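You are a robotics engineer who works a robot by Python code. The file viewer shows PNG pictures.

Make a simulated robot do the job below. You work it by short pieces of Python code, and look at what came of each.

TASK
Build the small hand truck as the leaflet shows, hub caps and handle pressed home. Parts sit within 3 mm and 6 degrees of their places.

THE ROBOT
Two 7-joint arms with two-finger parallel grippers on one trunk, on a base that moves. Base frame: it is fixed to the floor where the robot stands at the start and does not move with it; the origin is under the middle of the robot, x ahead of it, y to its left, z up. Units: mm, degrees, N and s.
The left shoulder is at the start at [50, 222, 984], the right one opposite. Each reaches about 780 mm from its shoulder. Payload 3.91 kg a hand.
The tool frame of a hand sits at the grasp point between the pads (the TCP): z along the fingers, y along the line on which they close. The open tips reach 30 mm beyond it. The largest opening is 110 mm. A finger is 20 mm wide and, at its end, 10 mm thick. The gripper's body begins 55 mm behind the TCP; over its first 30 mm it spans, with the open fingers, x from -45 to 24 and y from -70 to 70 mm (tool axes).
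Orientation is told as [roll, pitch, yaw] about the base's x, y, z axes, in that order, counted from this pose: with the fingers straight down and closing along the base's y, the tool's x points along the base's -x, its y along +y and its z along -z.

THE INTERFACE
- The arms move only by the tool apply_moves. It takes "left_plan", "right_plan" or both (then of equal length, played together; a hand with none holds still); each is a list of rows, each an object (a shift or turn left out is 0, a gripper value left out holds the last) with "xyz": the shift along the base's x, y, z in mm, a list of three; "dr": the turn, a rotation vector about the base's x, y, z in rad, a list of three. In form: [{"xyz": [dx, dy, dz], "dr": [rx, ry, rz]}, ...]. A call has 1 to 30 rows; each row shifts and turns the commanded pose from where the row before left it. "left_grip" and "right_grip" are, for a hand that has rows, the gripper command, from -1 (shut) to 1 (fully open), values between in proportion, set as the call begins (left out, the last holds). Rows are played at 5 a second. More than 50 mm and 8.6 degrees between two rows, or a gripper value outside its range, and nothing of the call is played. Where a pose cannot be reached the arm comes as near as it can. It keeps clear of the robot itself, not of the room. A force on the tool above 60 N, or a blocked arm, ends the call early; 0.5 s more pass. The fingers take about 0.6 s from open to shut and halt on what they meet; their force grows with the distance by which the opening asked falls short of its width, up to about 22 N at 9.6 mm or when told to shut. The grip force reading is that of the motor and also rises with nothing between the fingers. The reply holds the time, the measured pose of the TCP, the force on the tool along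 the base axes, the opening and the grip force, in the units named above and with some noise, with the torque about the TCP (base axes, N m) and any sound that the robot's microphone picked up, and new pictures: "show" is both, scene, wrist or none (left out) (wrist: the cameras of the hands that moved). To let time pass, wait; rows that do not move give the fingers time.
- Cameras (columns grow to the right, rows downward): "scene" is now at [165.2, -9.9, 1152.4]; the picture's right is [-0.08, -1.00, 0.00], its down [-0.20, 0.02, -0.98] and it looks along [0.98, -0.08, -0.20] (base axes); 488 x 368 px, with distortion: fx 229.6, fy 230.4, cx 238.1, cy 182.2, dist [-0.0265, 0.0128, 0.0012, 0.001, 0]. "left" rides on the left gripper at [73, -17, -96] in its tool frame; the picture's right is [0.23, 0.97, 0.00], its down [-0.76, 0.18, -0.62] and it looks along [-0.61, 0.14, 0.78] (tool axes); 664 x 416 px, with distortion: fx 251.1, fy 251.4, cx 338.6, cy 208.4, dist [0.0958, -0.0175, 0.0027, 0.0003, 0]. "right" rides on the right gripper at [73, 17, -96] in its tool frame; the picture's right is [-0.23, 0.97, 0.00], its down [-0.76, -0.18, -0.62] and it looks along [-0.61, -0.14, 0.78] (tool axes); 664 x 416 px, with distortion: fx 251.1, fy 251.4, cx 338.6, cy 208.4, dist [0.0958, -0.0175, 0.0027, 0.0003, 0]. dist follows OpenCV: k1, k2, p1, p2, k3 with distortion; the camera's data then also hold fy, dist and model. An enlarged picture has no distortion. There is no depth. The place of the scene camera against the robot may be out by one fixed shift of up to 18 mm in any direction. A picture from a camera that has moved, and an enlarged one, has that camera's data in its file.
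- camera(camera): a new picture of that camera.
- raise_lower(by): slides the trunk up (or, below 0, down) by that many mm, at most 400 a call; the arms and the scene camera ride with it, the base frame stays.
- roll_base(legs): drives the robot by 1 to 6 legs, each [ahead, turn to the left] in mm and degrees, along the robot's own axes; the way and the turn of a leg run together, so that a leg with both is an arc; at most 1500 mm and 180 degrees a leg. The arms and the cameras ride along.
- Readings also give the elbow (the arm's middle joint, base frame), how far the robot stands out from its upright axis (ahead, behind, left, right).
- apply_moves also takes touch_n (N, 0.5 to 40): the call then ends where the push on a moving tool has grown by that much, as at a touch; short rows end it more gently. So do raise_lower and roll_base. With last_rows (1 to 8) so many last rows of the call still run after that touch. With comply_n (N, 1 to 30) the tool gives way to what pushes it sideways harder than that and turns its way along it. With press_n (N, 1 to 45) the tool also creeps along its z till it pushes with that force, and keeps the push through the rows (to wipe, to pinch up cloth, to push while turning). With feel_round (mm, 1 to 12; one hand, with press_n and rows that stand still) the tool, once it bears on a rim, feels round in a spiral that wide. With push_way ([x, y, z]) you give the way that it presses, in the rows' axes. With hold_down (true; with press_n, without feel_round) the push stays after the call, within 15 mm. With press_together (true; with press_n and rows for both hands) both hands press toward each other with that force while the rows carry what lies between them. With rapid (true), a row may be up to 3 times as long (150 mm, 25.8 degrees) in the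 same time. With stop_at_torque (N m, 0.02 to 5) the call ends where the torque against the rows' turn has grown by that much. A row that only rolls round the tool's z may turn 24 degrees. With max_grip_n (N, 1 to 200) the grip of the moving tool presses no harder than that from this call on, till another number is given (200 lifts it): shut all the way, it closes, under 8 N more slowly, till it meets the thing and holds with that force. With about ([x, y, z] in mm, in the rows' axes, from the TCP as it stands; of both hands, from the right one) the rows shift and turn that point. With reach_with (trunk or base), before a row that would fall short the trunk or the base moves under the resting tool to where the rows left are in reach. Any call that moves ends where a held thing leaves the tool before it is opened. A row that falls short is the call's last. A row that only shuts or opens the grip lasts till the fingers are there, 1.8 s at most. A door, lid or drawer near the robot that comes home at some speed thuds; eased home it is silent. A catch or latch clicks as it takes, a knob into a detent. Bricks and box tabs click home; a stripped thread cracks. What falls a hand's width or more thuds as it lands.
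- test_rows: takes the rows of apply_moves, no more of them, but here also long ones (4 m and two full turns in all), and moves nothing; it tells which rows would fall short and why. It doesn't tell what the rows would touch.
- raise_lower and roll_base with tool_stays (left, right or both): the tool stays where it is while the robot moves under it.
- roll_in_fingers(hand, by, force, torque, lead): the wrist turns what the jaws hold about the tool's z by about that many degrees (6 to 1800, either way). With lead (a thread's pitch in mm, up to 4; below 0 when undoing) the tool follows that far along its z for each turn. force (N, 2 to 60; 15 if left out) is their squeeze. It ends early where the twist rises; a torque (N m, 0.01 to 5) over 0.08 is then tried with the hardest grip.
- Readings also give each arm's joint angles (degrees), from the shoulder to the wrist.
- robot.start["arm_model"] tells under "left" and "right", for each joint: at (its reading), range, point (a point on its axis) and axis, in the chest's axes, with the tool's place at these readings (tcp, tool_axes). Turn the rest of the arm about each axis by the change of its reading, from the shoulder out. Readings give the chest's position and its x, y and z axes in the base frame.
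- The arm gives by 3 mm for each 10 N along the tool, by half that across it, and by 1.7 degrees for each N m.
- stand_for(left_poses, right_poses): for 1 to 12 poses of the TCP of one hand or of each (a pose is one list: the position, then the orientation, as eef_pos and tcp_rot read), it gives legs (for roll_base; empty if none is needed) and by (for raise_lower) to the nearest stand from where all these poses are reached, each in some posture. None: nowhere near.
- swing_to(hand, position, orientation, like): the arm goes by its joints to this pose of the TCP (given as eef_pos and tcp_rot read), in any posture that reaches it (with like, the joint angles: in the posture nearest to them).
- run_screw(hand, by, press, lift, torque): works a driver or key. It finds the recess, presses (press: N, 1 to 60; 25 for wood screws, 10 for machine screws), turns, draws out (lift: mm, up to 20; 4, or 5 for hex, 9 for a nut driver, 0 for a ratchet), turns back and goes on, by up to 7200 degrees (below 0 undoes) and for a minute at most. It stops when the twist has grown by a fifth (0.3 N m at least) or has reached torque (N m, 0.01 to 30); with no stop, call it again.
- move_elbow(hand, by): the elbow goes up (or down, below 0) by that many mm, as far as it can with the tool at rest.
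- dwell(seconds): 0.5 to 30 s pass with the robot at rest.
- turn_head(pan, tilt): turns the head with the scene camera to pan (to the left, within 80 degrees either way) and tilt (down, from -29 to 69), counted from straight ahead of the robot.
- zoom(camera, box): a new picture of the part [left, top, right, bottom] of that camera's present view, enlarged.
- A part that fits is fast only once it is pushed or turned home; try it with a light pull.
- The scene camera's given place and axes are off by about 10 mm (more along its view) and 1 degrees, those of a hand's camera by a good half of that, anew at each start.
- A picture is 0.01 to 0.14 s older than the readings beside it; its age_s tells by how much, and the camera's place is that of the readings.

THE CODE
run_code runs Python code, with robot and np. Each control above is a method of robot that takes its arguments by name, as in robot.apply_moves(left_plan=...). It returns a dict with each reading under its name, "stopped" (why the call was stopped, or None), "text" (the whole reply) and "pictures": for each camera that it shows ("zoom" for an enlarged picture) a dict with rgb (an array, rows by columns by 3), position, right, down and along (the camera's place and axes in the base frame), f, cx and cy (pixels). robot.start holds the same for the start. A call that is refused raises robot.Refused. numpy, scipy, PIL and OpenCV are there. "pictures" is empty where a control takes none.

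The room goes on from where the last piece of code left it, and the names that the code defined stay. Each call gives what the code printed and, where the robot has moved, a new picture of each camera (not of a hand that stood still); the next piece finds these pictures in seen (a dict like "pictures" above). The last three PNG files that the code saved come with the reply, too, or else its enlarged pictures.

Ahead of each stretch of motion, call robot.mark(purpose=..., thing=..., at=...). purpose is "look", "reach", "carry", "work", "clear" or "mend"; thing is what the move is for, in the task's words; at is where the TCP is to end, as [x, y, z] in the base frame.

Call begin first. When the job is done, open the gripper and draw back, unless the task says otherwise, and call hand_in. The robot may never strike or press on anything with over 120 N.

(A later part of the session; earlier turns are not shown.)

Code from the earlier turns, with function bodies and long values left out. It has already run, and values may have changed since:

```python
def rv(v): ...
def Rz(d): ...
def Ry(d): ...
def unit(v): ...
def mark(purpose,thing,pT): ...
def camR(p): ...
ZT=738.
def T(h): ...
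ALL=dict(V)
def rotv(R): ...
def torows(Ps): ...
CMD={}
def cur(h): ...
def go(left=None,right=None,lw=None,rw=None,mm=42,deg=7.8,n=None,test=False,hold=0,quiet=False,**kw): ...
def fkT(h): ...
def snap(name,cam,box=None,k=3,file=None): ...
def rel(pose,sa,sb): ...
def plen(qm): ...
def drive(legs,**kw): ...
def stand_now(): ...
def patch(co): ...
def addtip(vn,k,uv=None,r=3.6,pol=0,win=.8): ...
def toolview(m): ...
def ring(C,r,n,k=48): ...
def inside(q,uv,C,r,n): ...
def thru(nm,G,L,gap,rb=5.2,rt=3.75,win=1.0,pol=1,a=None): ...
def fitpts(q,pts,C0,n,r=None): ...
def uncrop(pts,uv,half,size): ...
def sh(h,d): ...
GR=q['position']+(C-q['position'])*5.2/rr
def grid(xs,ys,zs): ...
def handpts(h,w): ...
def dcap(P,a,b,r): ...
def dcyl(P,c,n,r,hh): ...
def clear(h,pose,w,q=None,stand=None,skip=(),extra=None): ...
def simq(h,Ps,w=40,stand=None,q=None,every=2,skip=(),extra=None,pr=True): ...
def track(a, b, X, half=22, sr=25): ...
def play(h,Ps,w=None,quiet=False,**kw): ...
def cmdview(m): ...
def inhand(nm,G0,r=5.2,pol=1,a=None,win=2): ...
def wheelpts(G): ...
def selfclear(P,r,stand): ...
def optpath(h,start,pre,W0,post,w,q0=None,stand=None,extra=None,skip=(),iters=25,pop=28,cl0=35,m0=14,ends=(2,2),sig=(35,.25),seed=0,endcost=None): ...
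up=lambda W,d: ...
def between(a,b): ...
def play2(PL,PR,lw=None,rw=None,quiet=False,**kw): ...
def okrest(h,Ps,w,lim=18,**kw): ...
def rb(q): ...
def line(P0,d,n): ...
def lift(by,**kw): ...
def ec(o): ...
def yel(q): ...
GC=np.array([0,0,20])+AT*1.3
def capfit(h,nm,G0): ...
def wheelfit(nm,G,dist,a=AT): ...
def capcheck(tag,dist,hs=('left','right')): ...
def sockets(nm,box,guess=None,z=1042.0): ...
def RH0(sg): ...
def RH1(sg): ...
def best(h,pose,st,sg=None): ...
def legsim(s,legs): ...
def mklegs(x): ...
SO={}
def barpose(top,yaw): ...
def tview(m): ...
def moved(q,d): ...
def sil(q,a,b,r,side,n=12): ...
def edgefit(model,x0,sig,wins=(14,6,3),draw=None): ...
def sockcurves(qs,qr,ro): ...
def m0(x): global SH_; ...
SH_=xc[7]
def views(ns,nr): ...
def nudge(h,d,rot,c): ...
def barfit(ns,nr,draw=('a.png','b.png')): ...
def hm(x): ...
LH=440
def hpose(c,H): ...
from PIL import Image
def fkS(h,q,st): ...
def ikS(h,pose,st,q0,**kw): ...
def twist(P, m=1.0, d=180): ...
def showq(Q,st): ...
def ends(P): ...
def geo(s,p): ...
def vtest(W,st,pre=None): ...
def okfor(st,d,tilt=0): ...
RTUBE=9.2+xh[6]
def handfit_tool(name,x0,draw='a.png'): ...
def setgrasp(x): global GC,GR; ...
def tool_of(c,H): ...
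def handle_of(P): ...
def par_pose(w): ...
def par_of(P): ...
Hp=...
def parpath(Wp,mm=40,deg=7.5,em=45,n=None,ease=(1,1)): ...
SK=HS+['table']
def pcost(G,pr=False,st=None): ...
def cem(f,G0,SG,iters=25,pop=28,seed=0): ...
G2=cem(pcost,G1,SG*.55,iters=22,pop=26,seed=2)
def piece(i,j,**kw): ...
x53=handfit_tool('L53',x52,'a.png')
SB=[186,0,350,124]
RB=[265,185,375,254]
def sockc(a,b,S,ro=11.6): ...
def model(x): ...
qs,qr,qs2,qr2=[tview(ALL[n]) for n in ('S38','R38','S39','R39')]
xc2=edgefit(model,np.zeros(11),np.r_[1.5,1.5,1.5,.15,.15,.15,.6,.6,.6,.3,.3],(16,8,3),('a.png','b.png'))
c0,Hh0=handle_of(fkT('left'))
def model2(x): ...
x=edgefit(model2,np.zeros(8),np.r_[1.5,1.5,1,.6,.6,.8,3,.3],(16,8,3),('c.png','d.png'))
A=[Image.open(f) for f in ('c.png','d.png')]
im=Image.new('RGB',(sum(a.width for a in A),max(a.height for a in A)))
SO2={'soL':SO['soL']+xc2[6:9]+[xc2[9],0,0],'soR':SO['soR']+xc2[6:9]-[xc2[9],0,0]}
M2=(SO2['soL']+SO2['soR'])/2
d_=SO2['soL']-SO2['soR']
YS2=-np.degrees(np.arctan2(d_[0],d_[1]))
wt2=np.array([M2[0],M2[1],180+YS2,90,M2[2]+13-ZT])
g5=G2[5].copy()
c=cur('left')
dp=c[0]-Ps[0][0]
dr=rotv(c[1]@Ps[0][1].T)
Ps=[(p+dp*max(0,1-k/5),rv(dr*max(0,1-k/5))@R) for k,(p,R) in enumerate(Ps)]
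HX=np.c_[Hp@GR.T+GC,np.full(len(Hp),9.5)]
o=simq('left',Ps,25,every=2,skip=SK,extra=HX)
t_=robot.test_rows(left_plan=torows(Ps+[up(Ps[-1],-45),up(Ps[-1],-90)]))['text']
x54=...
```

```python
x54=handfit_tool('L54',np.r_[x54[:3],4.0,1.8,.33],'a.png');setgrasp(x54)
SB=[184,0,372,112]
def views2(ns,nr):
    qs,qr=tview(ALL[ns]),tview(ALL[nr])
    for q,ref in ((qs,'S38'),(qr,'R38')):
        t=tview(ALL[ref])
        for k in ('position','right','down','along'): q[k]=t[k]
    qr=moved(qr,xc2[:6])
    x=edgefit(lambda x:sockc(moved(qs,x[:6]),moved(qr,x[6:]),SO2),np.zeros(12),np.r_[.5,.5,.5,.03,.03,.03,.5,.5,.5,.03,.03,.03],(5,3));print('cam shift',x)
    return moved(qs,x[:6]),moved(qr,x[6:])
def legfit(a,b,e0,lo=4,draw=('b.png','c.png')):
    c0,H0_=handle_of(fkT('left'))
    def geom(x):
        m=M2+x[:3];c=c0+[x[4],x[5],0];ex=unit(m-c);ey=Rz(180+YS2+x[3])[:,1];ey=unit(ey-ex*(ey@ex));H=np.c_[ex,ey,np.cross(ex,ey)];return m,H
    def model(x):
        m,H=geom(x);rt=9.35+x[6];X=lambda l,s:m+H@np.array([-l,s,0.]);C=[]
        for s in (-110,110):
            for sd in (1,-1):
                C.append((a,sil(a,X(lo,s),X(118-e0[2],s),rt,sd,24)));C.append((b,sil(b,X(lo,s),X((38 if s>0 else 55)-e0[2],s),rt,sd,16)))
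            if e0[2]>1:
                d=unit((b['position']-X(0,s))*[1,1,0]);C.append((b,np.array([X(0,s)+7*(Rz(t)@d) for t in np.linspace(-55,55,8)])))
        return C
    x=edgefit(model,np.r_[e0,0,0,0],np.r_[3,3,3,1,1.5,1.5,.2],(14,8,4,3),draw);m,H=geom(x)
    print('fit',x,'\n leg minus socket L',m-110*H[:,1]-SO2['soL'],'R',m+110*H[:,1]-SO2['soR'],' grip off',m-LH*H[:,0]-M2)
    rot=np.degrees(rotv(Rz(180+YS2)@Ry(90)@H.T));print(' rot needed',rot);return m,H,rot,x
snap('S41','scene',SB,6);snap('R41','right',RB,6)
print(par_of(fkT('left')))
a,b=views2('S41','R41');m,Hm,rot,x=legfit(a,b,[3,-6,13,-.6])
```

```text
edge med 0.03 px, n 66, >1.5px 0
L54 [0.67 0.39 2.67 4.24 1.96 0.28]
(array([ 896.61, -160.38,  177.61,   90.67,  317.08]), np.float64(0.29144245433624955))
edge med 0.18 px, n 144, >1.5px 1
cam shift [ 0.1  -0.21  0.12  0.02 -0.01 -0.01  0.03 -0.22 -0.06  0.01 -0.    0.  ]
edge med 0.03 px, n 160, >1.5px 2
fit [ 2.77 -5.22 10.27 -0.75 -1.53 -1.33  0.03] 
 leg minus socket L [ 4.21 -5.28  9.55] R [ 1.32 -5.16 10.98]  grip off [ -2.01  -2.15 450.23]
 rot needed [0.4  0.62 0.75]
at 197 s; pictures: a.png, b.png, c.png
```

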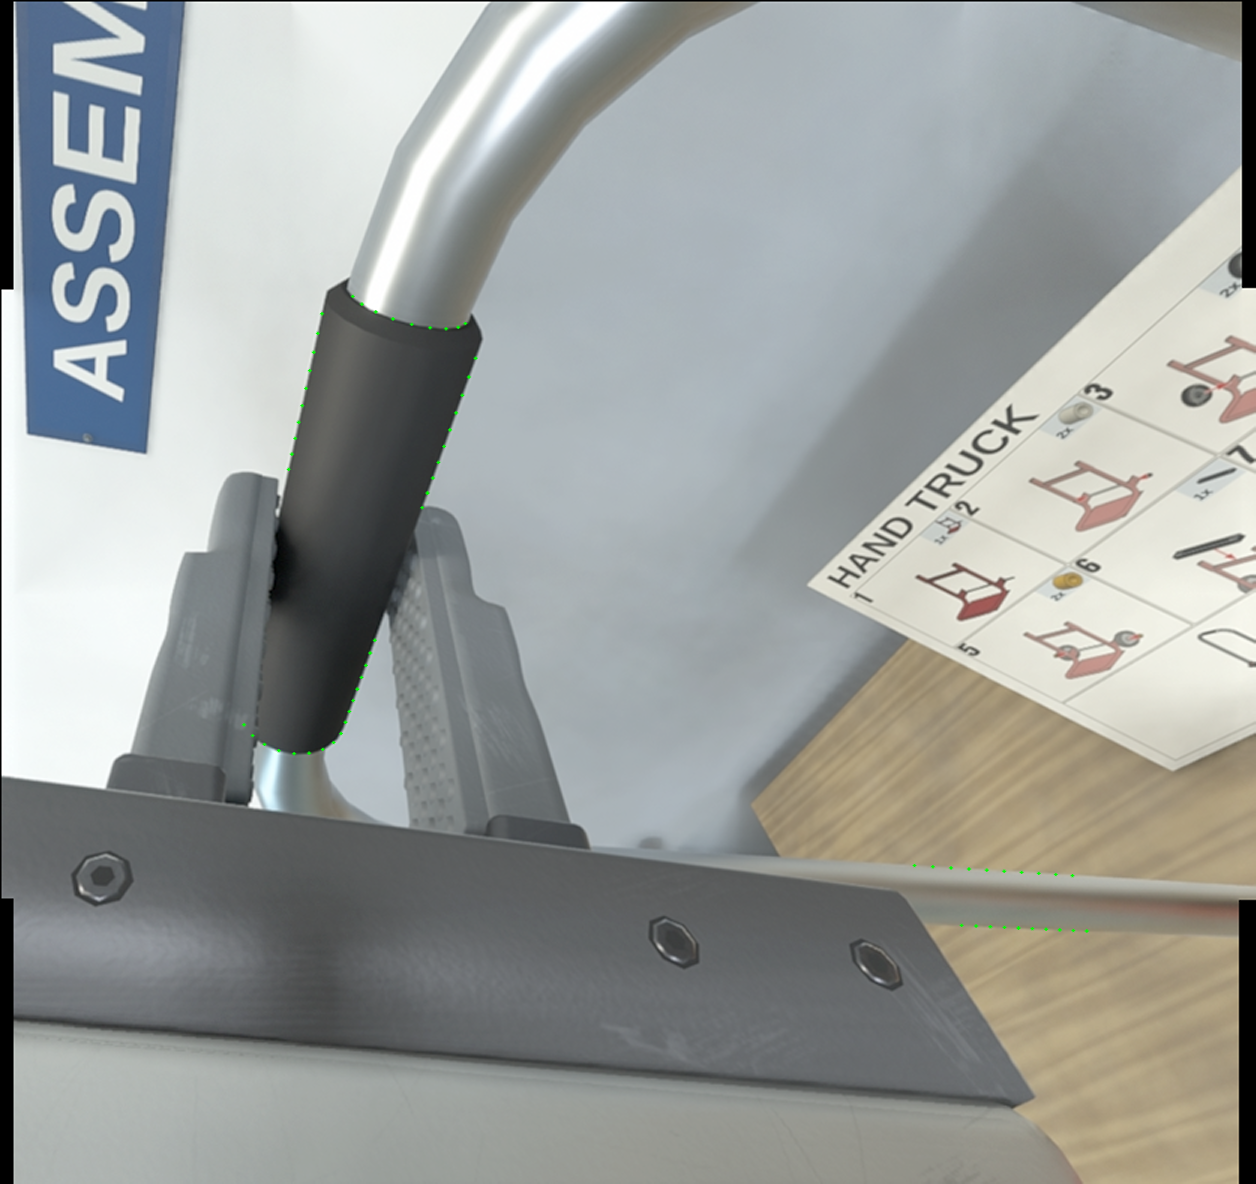

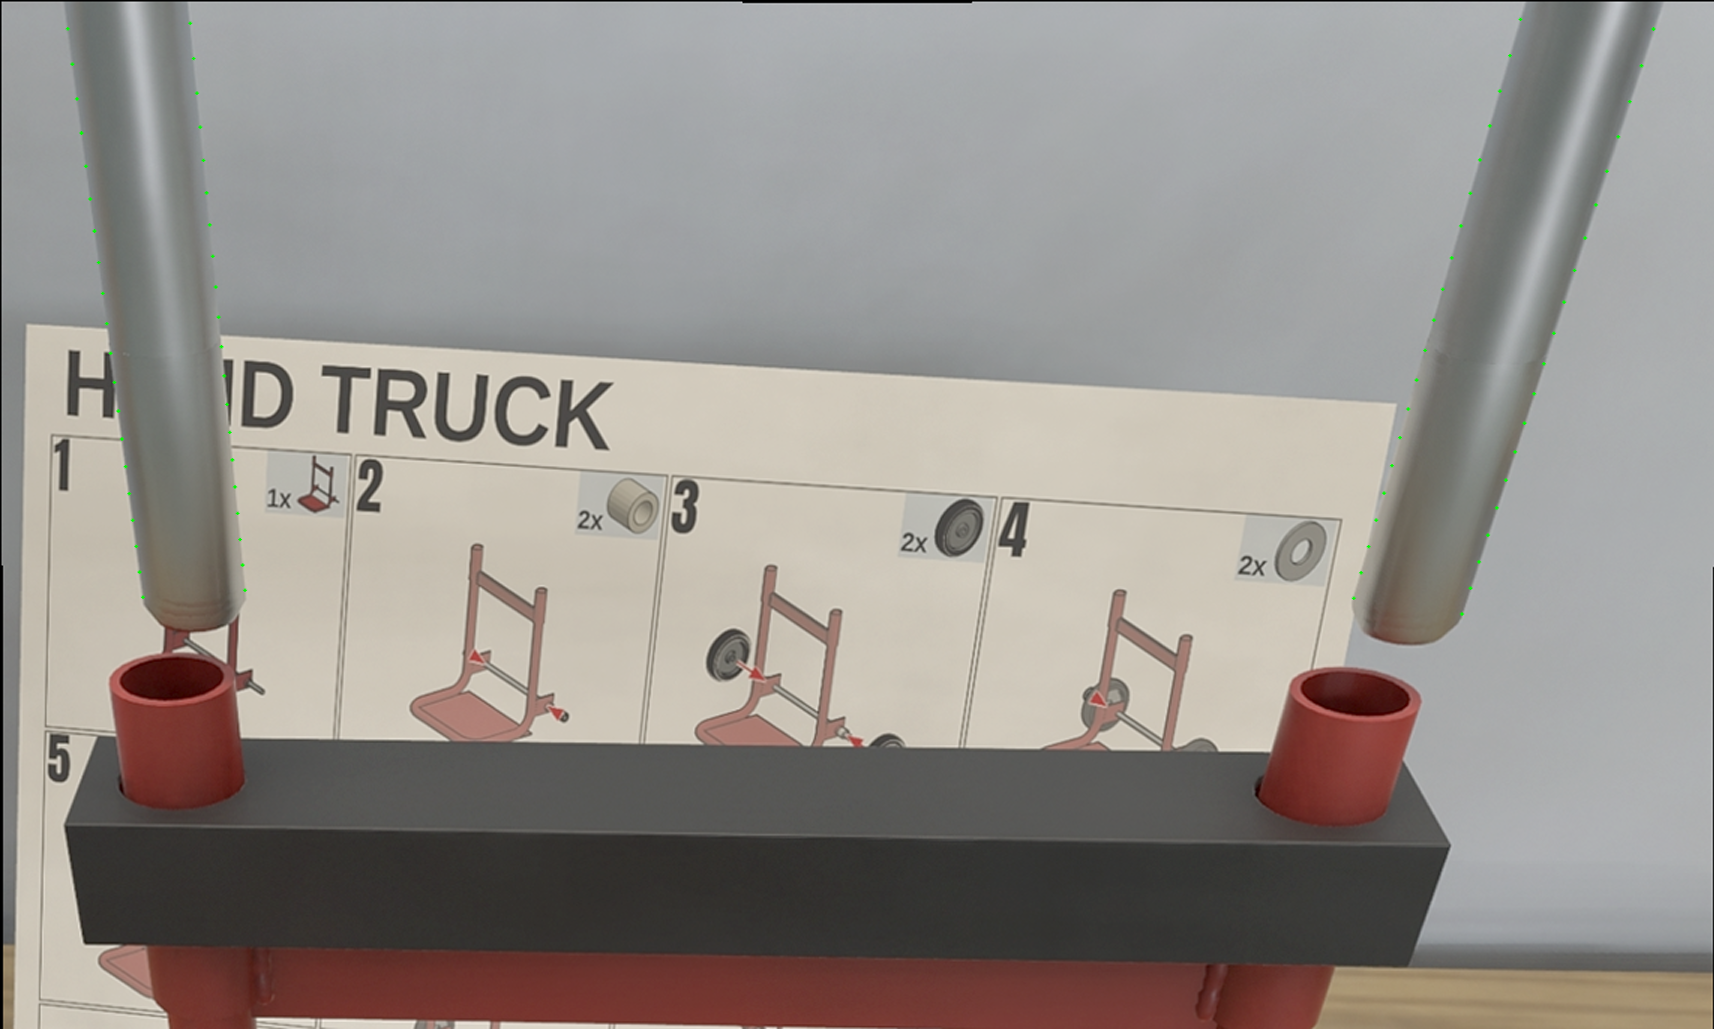

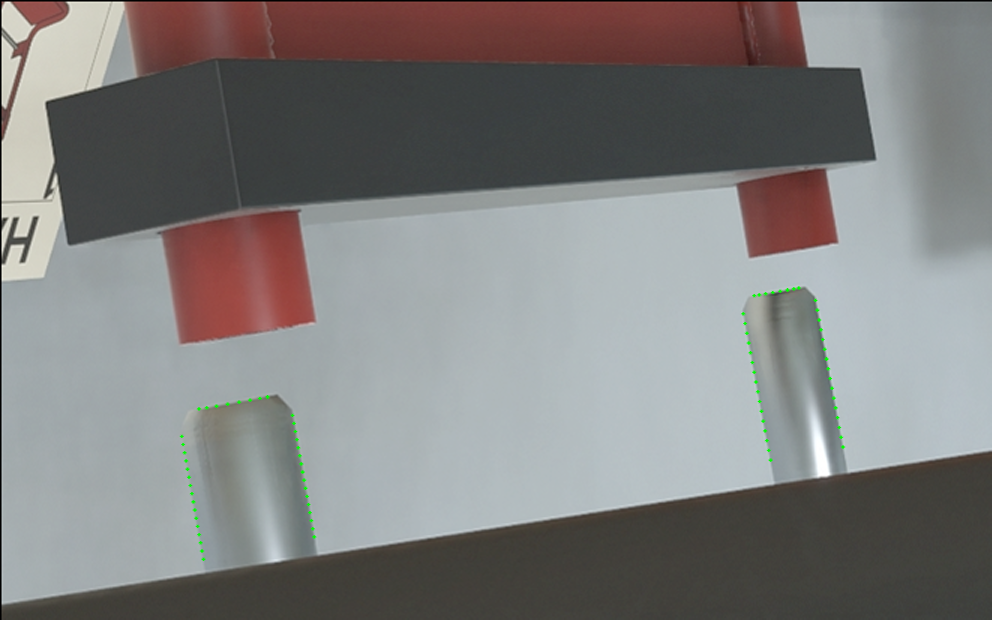

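```python
P=nudge('left',(M2+[0,0,4.5])-m,rot,m)
mark('carry','handle',P[0]);go(left=[P],n=4)
snap('S42','scene',SB,6);snap('R42','right',RB,6)
a,b=views2('S42','R42');m,Hm,rot,x=legfit(a,b,[0,0,4.5,0])
```

```text
t 198.1 stopped: None chest [ 382.43 -102.7  1104.6 ]
  left [ 870.01 -153.79 1490.6 ] F [ 0.2  -0.02 -6.1 ] M [ 0.01  0.12 -0.03] w 24.5 g 22.4 q [137.   7. -71.  65.  42. -95. 145.] E [ 679.   73. 1327.]
  + left joints allow a turn about the tool's z of [320.0, -60.0]
  + stops so far 2
   err [-1.94  0.56 -0.75] [-0.34 -0.22 -0.24]
edge med 0.19 px, n 144, >1.5px 7
cam shift [ 0.02 -0.25  0.18  0.01 -0.01 -0.01  0.06 -0.24 -0.08  0.01 -0.   -0.  ]
edge med 0.04 px, n 157, >1.5px 2
fit [ 1.2  -0.66  5.58 -0.3  -1.5  -2.12  0.03] 
 leg minus socket L [ 1.78 -0.69  5.61] R [ 0.62 -0.64  5.55]  grip off [ -0.72  -0.71 445.58]
 rot needed [-0.01  0.25  0.3 ]
at 198 s; pictures: scene, left, b.png, c.png
```

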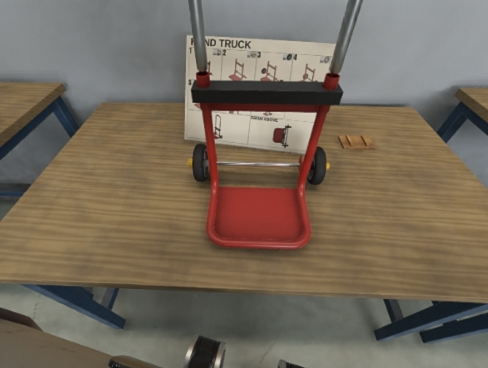

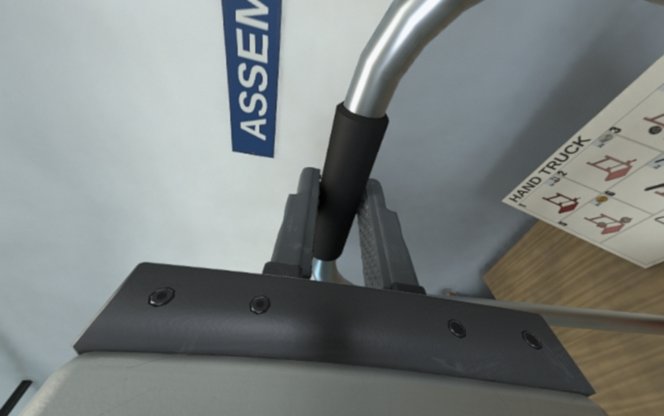

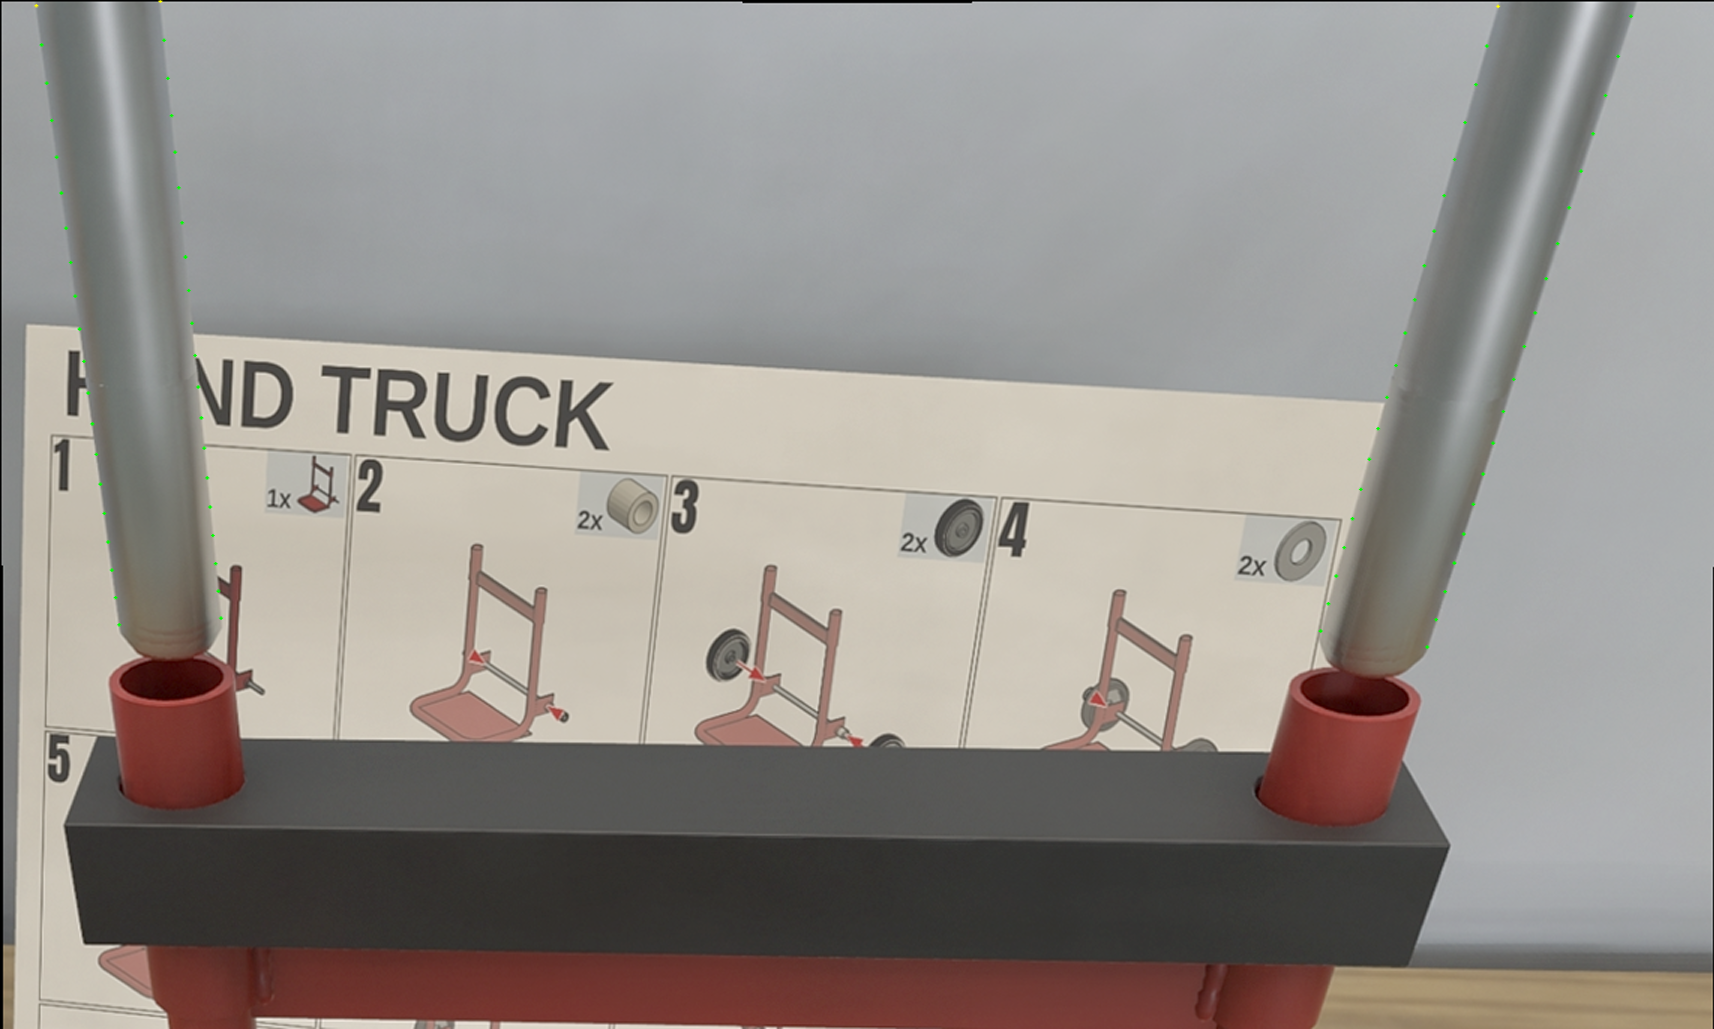

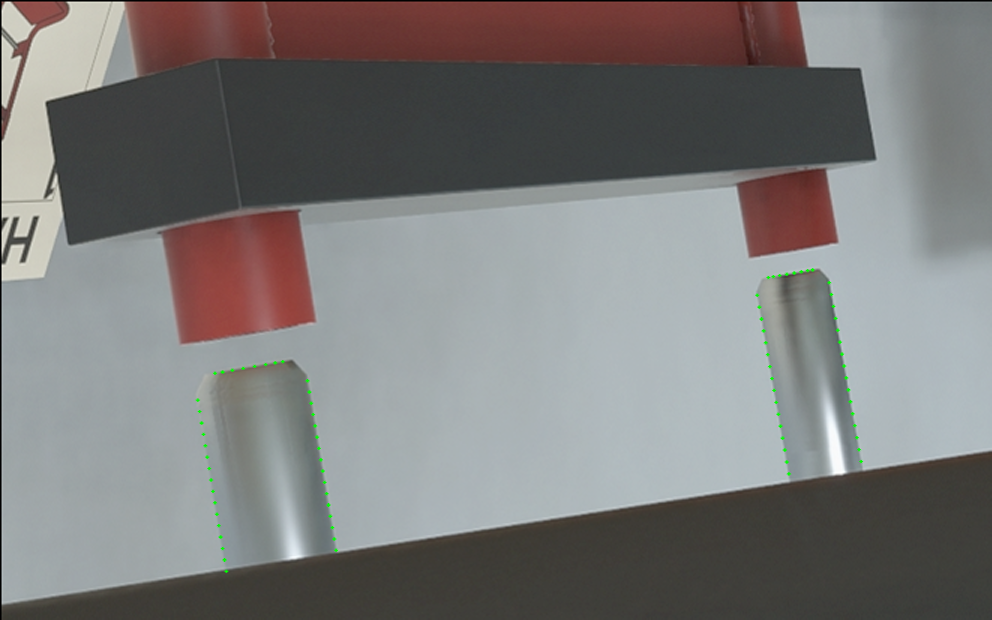

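```python
for uv,k in (((145/1.5,386/1.5),'soL'),((1445/1.5,401/1.5),'soR')):
    d=camR(a)@[(uv[0]-a['cx'])/a['f'],(uv[1]-a['cy'])/a['f'],1];L=np.linalg.norm((SO2[k]-a['position'])[:2])+1.2-9.35
    print('seam above end',(a['position']+d*L/np.linalg.norm(d[:2]))[2]-m[2])
ZREF=T('left')[0][2]-(m[2]-M2[2]);print('TCP z with ends at rim',ZREF)
P1=nudge('left',np.r_[-.7*(m-M2)[:2],-2.5],rot*[1,.3,.8],m)
Ps=[cur('left'),P1]+[up(P1,-z) for z in np.cumsum([2.5,2.5,2.5,3,4,5,5,5,4,3,3,2.5,2.5,2.5,2.5,2.5,2.5])]
mark('carry','handle',up(P1,-48)[0]);r=play('left',Ps,touch_n=6);print('depth',ZREF-T('left')[0][2])
snap('S43','scene',SB,6,'b.png');snap('R43','right',RB,6,'c.png')
```

```text
seam above end 45.31588669171242
seam above end 44.86242864160886
TCP z with ends at rim 1485.0194234665184
t 199.5 stopped: stopped in row 5 (left hand): the force on the tool changed by as much as was asked; the commanded pose now lies on the row's line, as far along as the tool got chest [ 382.25 -102.48 1104.6 ]
  left [ 868.93 -153.56 1486.8 ] F [-0.95 -0.39 -1.8 ] M [ 0.09  0.09 -0.01] w 24.5 g 21.9 q [137.   7. -71.  66.  42. -96. 145.] E [ 682.   75. 1327.]
  + left joints allow a turn about the tool's z of [330.0, -60.0]
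  + stops so far 2
  + stopped in row 5 (left hand) the force on the tool changed by as much as was asked; the commanded pose now lies on the row's line, as far along as the tool got
   err [-2.75  0.36 52.42] [ 0.06 -0.19  0.11]
depth -1.7805765334815078
at 199 s; pictures: scene, left, b.png, c.png
```

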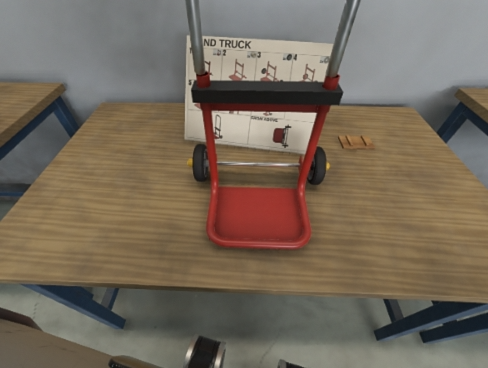

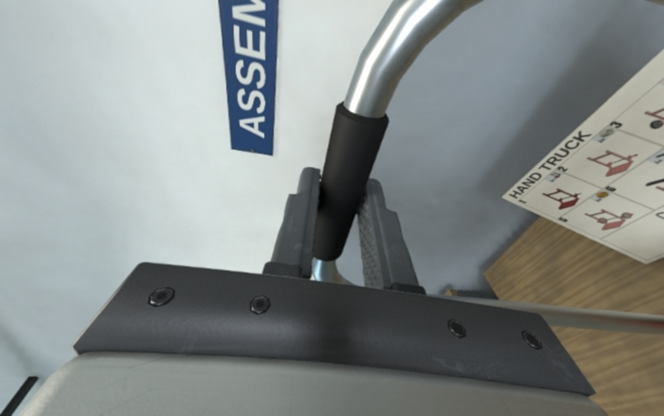

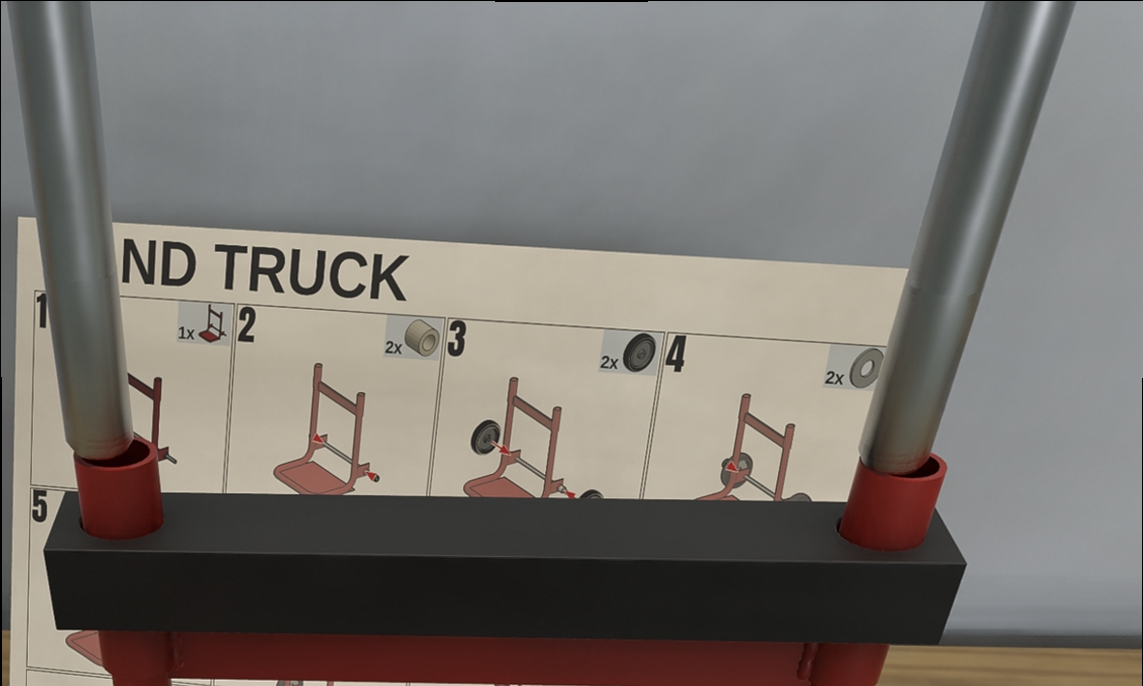

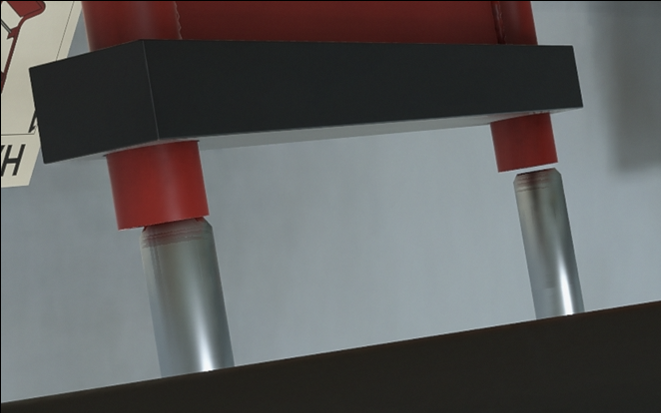

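```python
xs=np.array([0.02,-0.25,0.18,0.012,-0.01,-0.01,0.06,-0.24,-0.08,0.01,0,0])
AB42=(a,b)
def views3(ns,nr):
    out=[]
    for n,t in zip((ns,nr),AB42):
        q=tview(ALL[n])
        for k in ('position','right','down','along'): q[k]=t[k]
        out.append(q)
    def md(x): return [c for i,c in enumerate(sockc(moved(out[0],x[:6]),moved(out[1],x[6:]),SO2)) if i%7<4]
    x=edgefit(md,np.zeros(12),np.r_[.5,.5,.05,.02,.02,.02,.5,.5,.05,.02,.02,.02],(6,3));print('cam shift',x)
    return moved(out[0],x[:6]),moved(out[1],x[6:])
a,b=views3('S43','R43');m,Hm,rot,x=legfit(a,b,[-3,4,1.2,0])
for n in ('S41','S42','S43'):
    s=ALL[n]['st'];print(n,s['left_joint angles'],s['left_tcp_rot'],ALL[n]['fk']['left'][0],np.degrees(rotv(ALL[n]['fk']['left'][1]@ALL['S41']['fk']['left'][1].T)))
```

```text
edge med 0.20 px, n 80, >1.5px 0
cam shift [-0.15  0.12  0.    0.    0.   -0.   -0.32  0.19 -0.    0.    0.    0.  ]
edge med 0.02 px, n 160, >1.5px 0
fit [-0.56  3.68  0.82  0.24 -0.64 -1.36  0.02] 
 leg minus socket L [-1.02  3.69  1.74] R [-0.1   3.68 -0.09]  grip off [ -1.44   0.06 440.81]
 rot needed [-0.47  0.12 -0.24]
S41 [137.6, 6.4, -71.2, 64.0, 42.2, -94.3, 144.7] [-86.4, 0.5, 96.4] [ 869.23 -157.1  1496.38] [-0. -0. -0.]
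S42 [137.1, 6.9, -71.3, 65.1, 42.1, -95.1, 144.9] [-86.0, 0.2, 96.8] [ 870.51 -155.07 1491.09] [0.36 0.42 0.46]
S43 [136.7, 7.0, -71.4, 66.3, 41.6, -96.1, 145.2] [-85.9, -0.2, 97.4] [ 868.93 -155.3  1486.47] [0.91 0.4  0.98]
at 199 s; pictures: b.png, c.png
```

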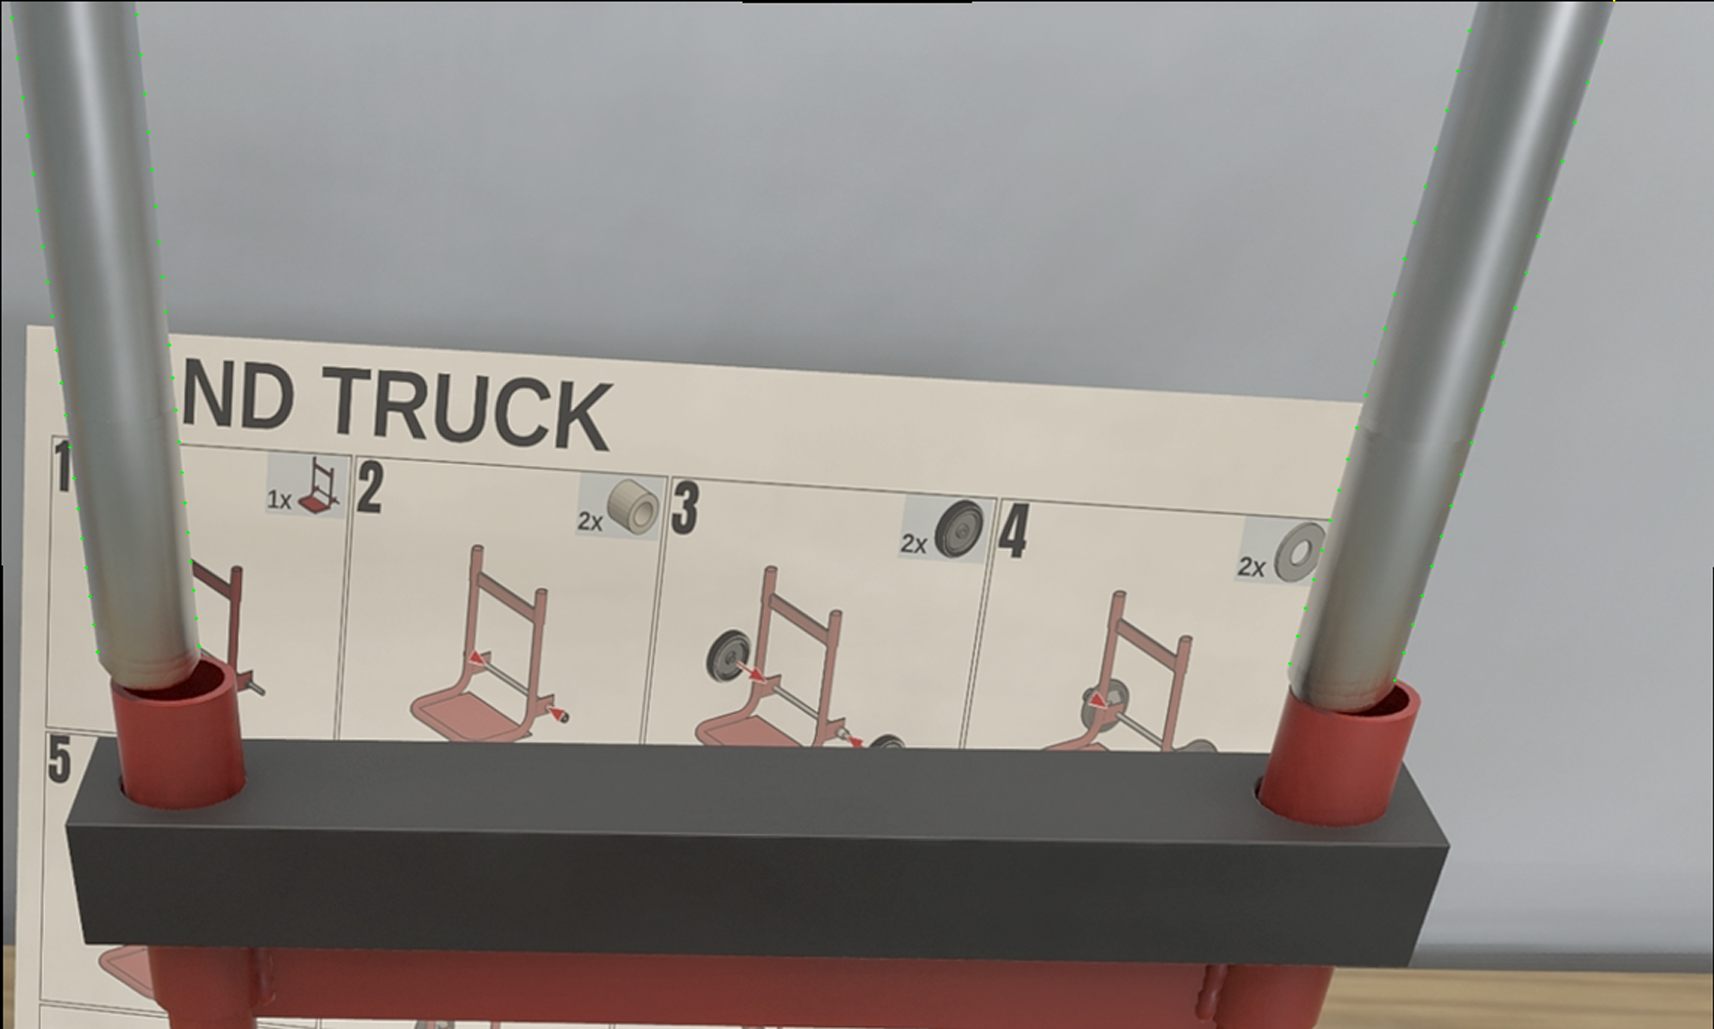

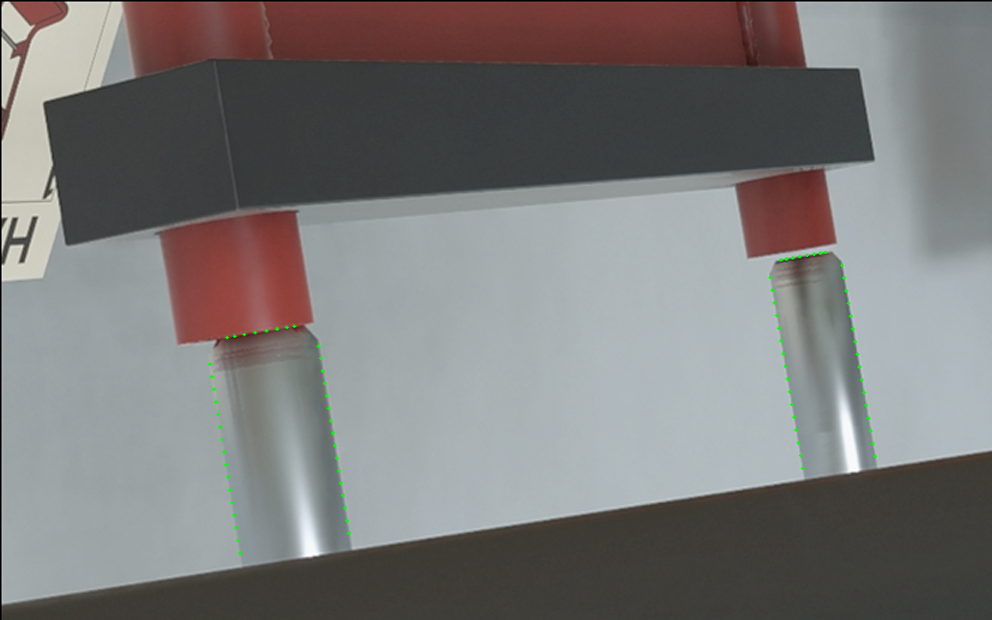

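```python
CMD['left']=T('left');g_=m-LH*Hm[:,0]
P=nudge('left',np.array([.4,-.3,0]),np.array([-.45,0,-.05]),g_)
mark('mend','handle',P[0]);go(left=[P],n=2)
snap('S44','scene',SB,6);snap('R44','right',RB,6)
a,b=views3('S44','R44');m,Hm,rot,x=legfit(a,b,[-.3,1,0,0],lo=6)
```

```text
t 200.3 stopped: None chest [ 382.35 -102.49 1104.6 ]
  left [ 869.86 -153.37 1486.  ] F [ 0.36  1.37 -2.1 ] M [0.25 0.05 0.02] w 24.5 g 21.9 q [137.   7. -71.  66.  42. -96. 145.] E [ 682.   75. 1327.]
  + left joints allow a turn about the tool's z of [330.0, -60.0]
  + stops so far 2
   err [ 0.53  0.44 -0.77] [0.55 0.1  0.15]
edge med 0.08 px, n 80, >1.5px 0
cam shift [-0.14  0.24 -0.    0.    0.    0.   -0.24  0.24 -0.    0.    0.    0.  ]
edge med 0.02 px, n 144, >1.5px 2
fit [-0.73  3.66  0.01  0.33 -1.54 -0.78  0.03] 
 leg minus socket L [-1.37  3.67  0.61] R [-0.09  3.65 -0.59]  grip off [ -0.8    1.27 440.  ]
 rot needed [-0.31  0.01 -0.33]
at 200 s; pictures: scene, b.png, c.png
```

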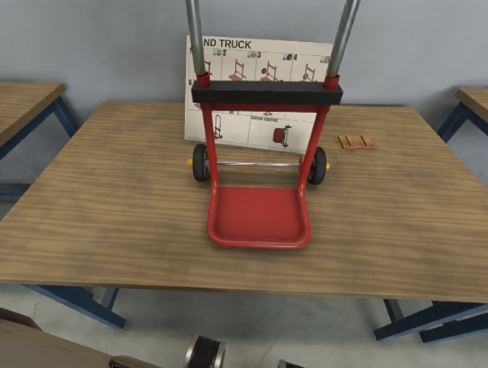

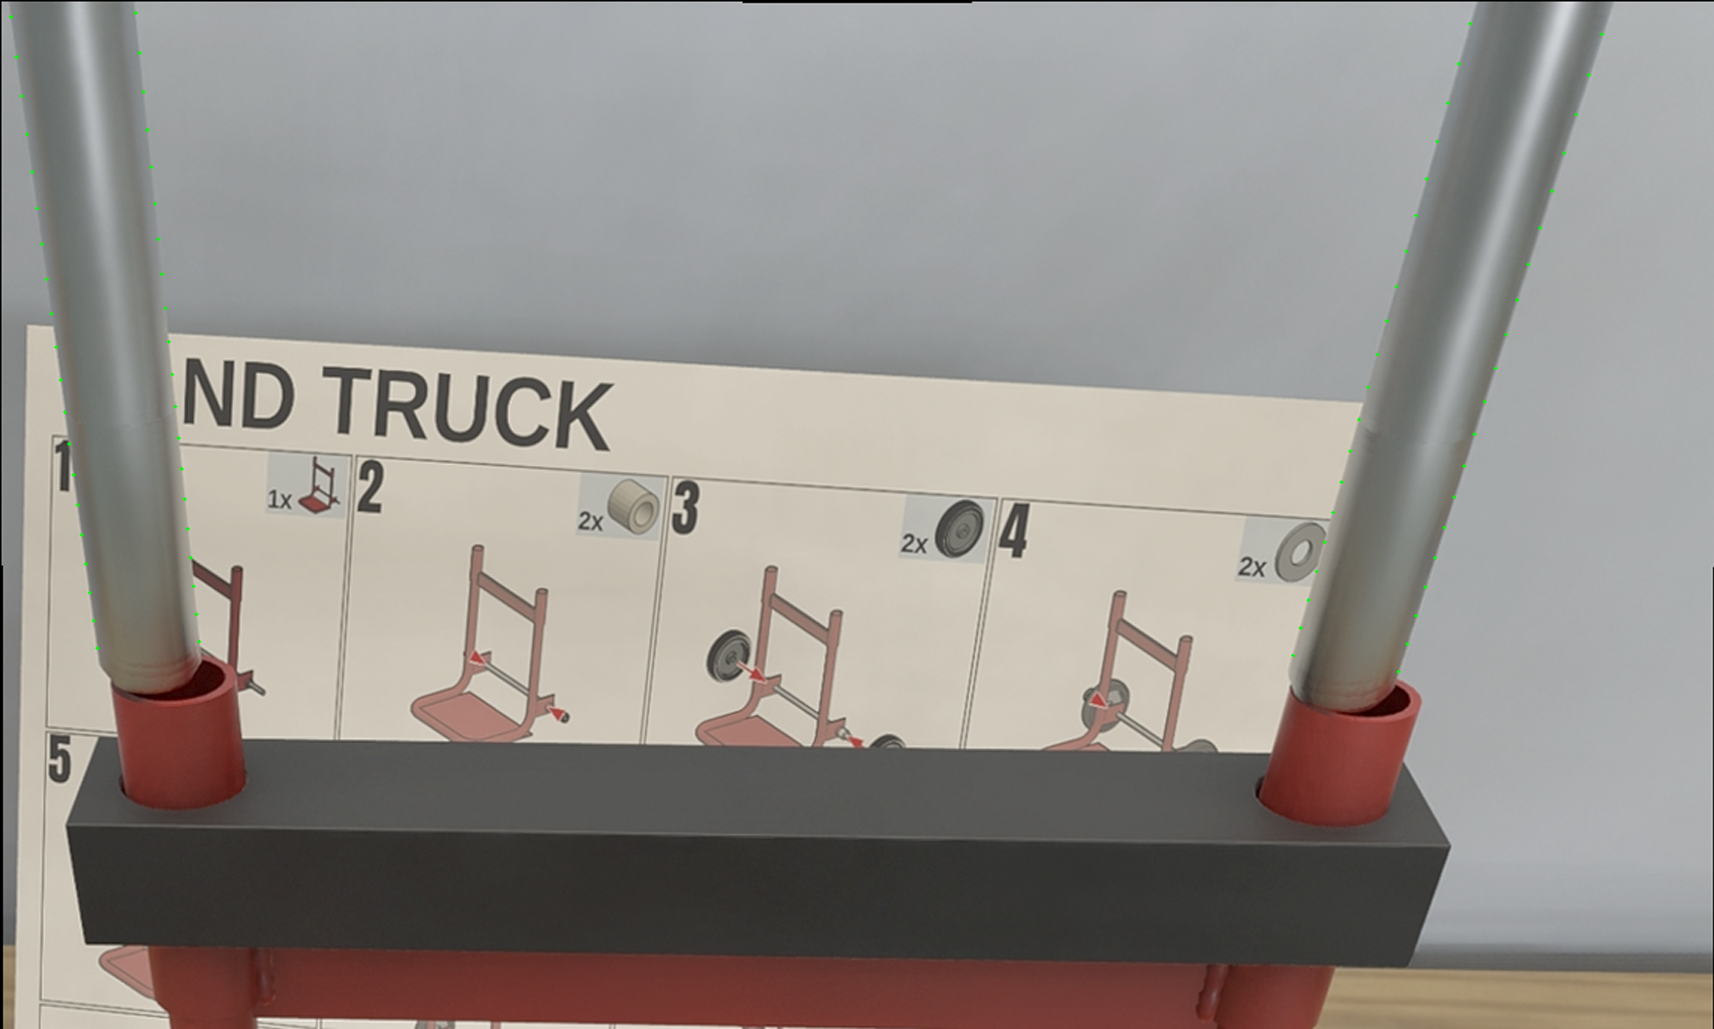

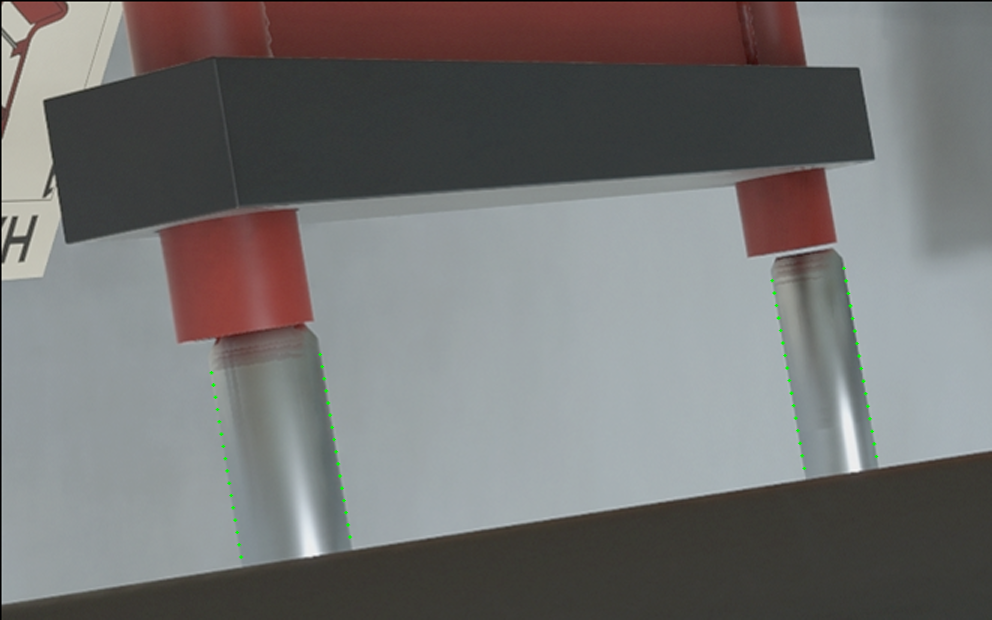

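```python
P=nudge('left',np.array([.2,-.5,1.5]),np.array([0,0,-.08]),g_)
mark('mend','handle',P[0]);go(left=[P],n=2)
snap('S45','scene',SB,6);snap('R45','right',RB,6)
a,b=views3('S45','R45');m,Hm,rot,x=legfit(a,b,[-.3,1,0,0],lo=6)
```

```text
t 200.9 stopped: None chest [ 382.43 -102.7  1104.6 ]
  left [ 869.5  -156.35 1487.1 ] F [-0.98  0.22 -5.7 ] M [0.01 0.12 0.  ] w 24.5 g 22.3 q [137.   7. -71.  66.  42. -96. 145.] E [ 680.   70. 1325.]
  + left joints allow a turn about the tool's z of [330.0, -60.0]
  + stops so far 2
   err [-0.03 -2.07 -1.17] [0.15 0.2  0.13]
edge med 0.03 px, n 80, >1.5px 0
cam shift [ 0.1   0.06  0.    0.   -0.   -0.   -0.04  0.01  0.   -0.   -0.    0.  ]
edge med 0.02 px, n 144, >1.5px 2
fit [-1.87 -0.97  0.01  0.26 -0.89 -1.12  0.03] 
 leg minus socket L [-2.37 -0.97 -0.13] R [-1.38 -0.98  0.14]  grip off [ -0.65  -0.46 440.01]
 rot needed [ 0.07 -0.16 -0.26]
at 201 s; pictures: scene, b.png, c.png
```

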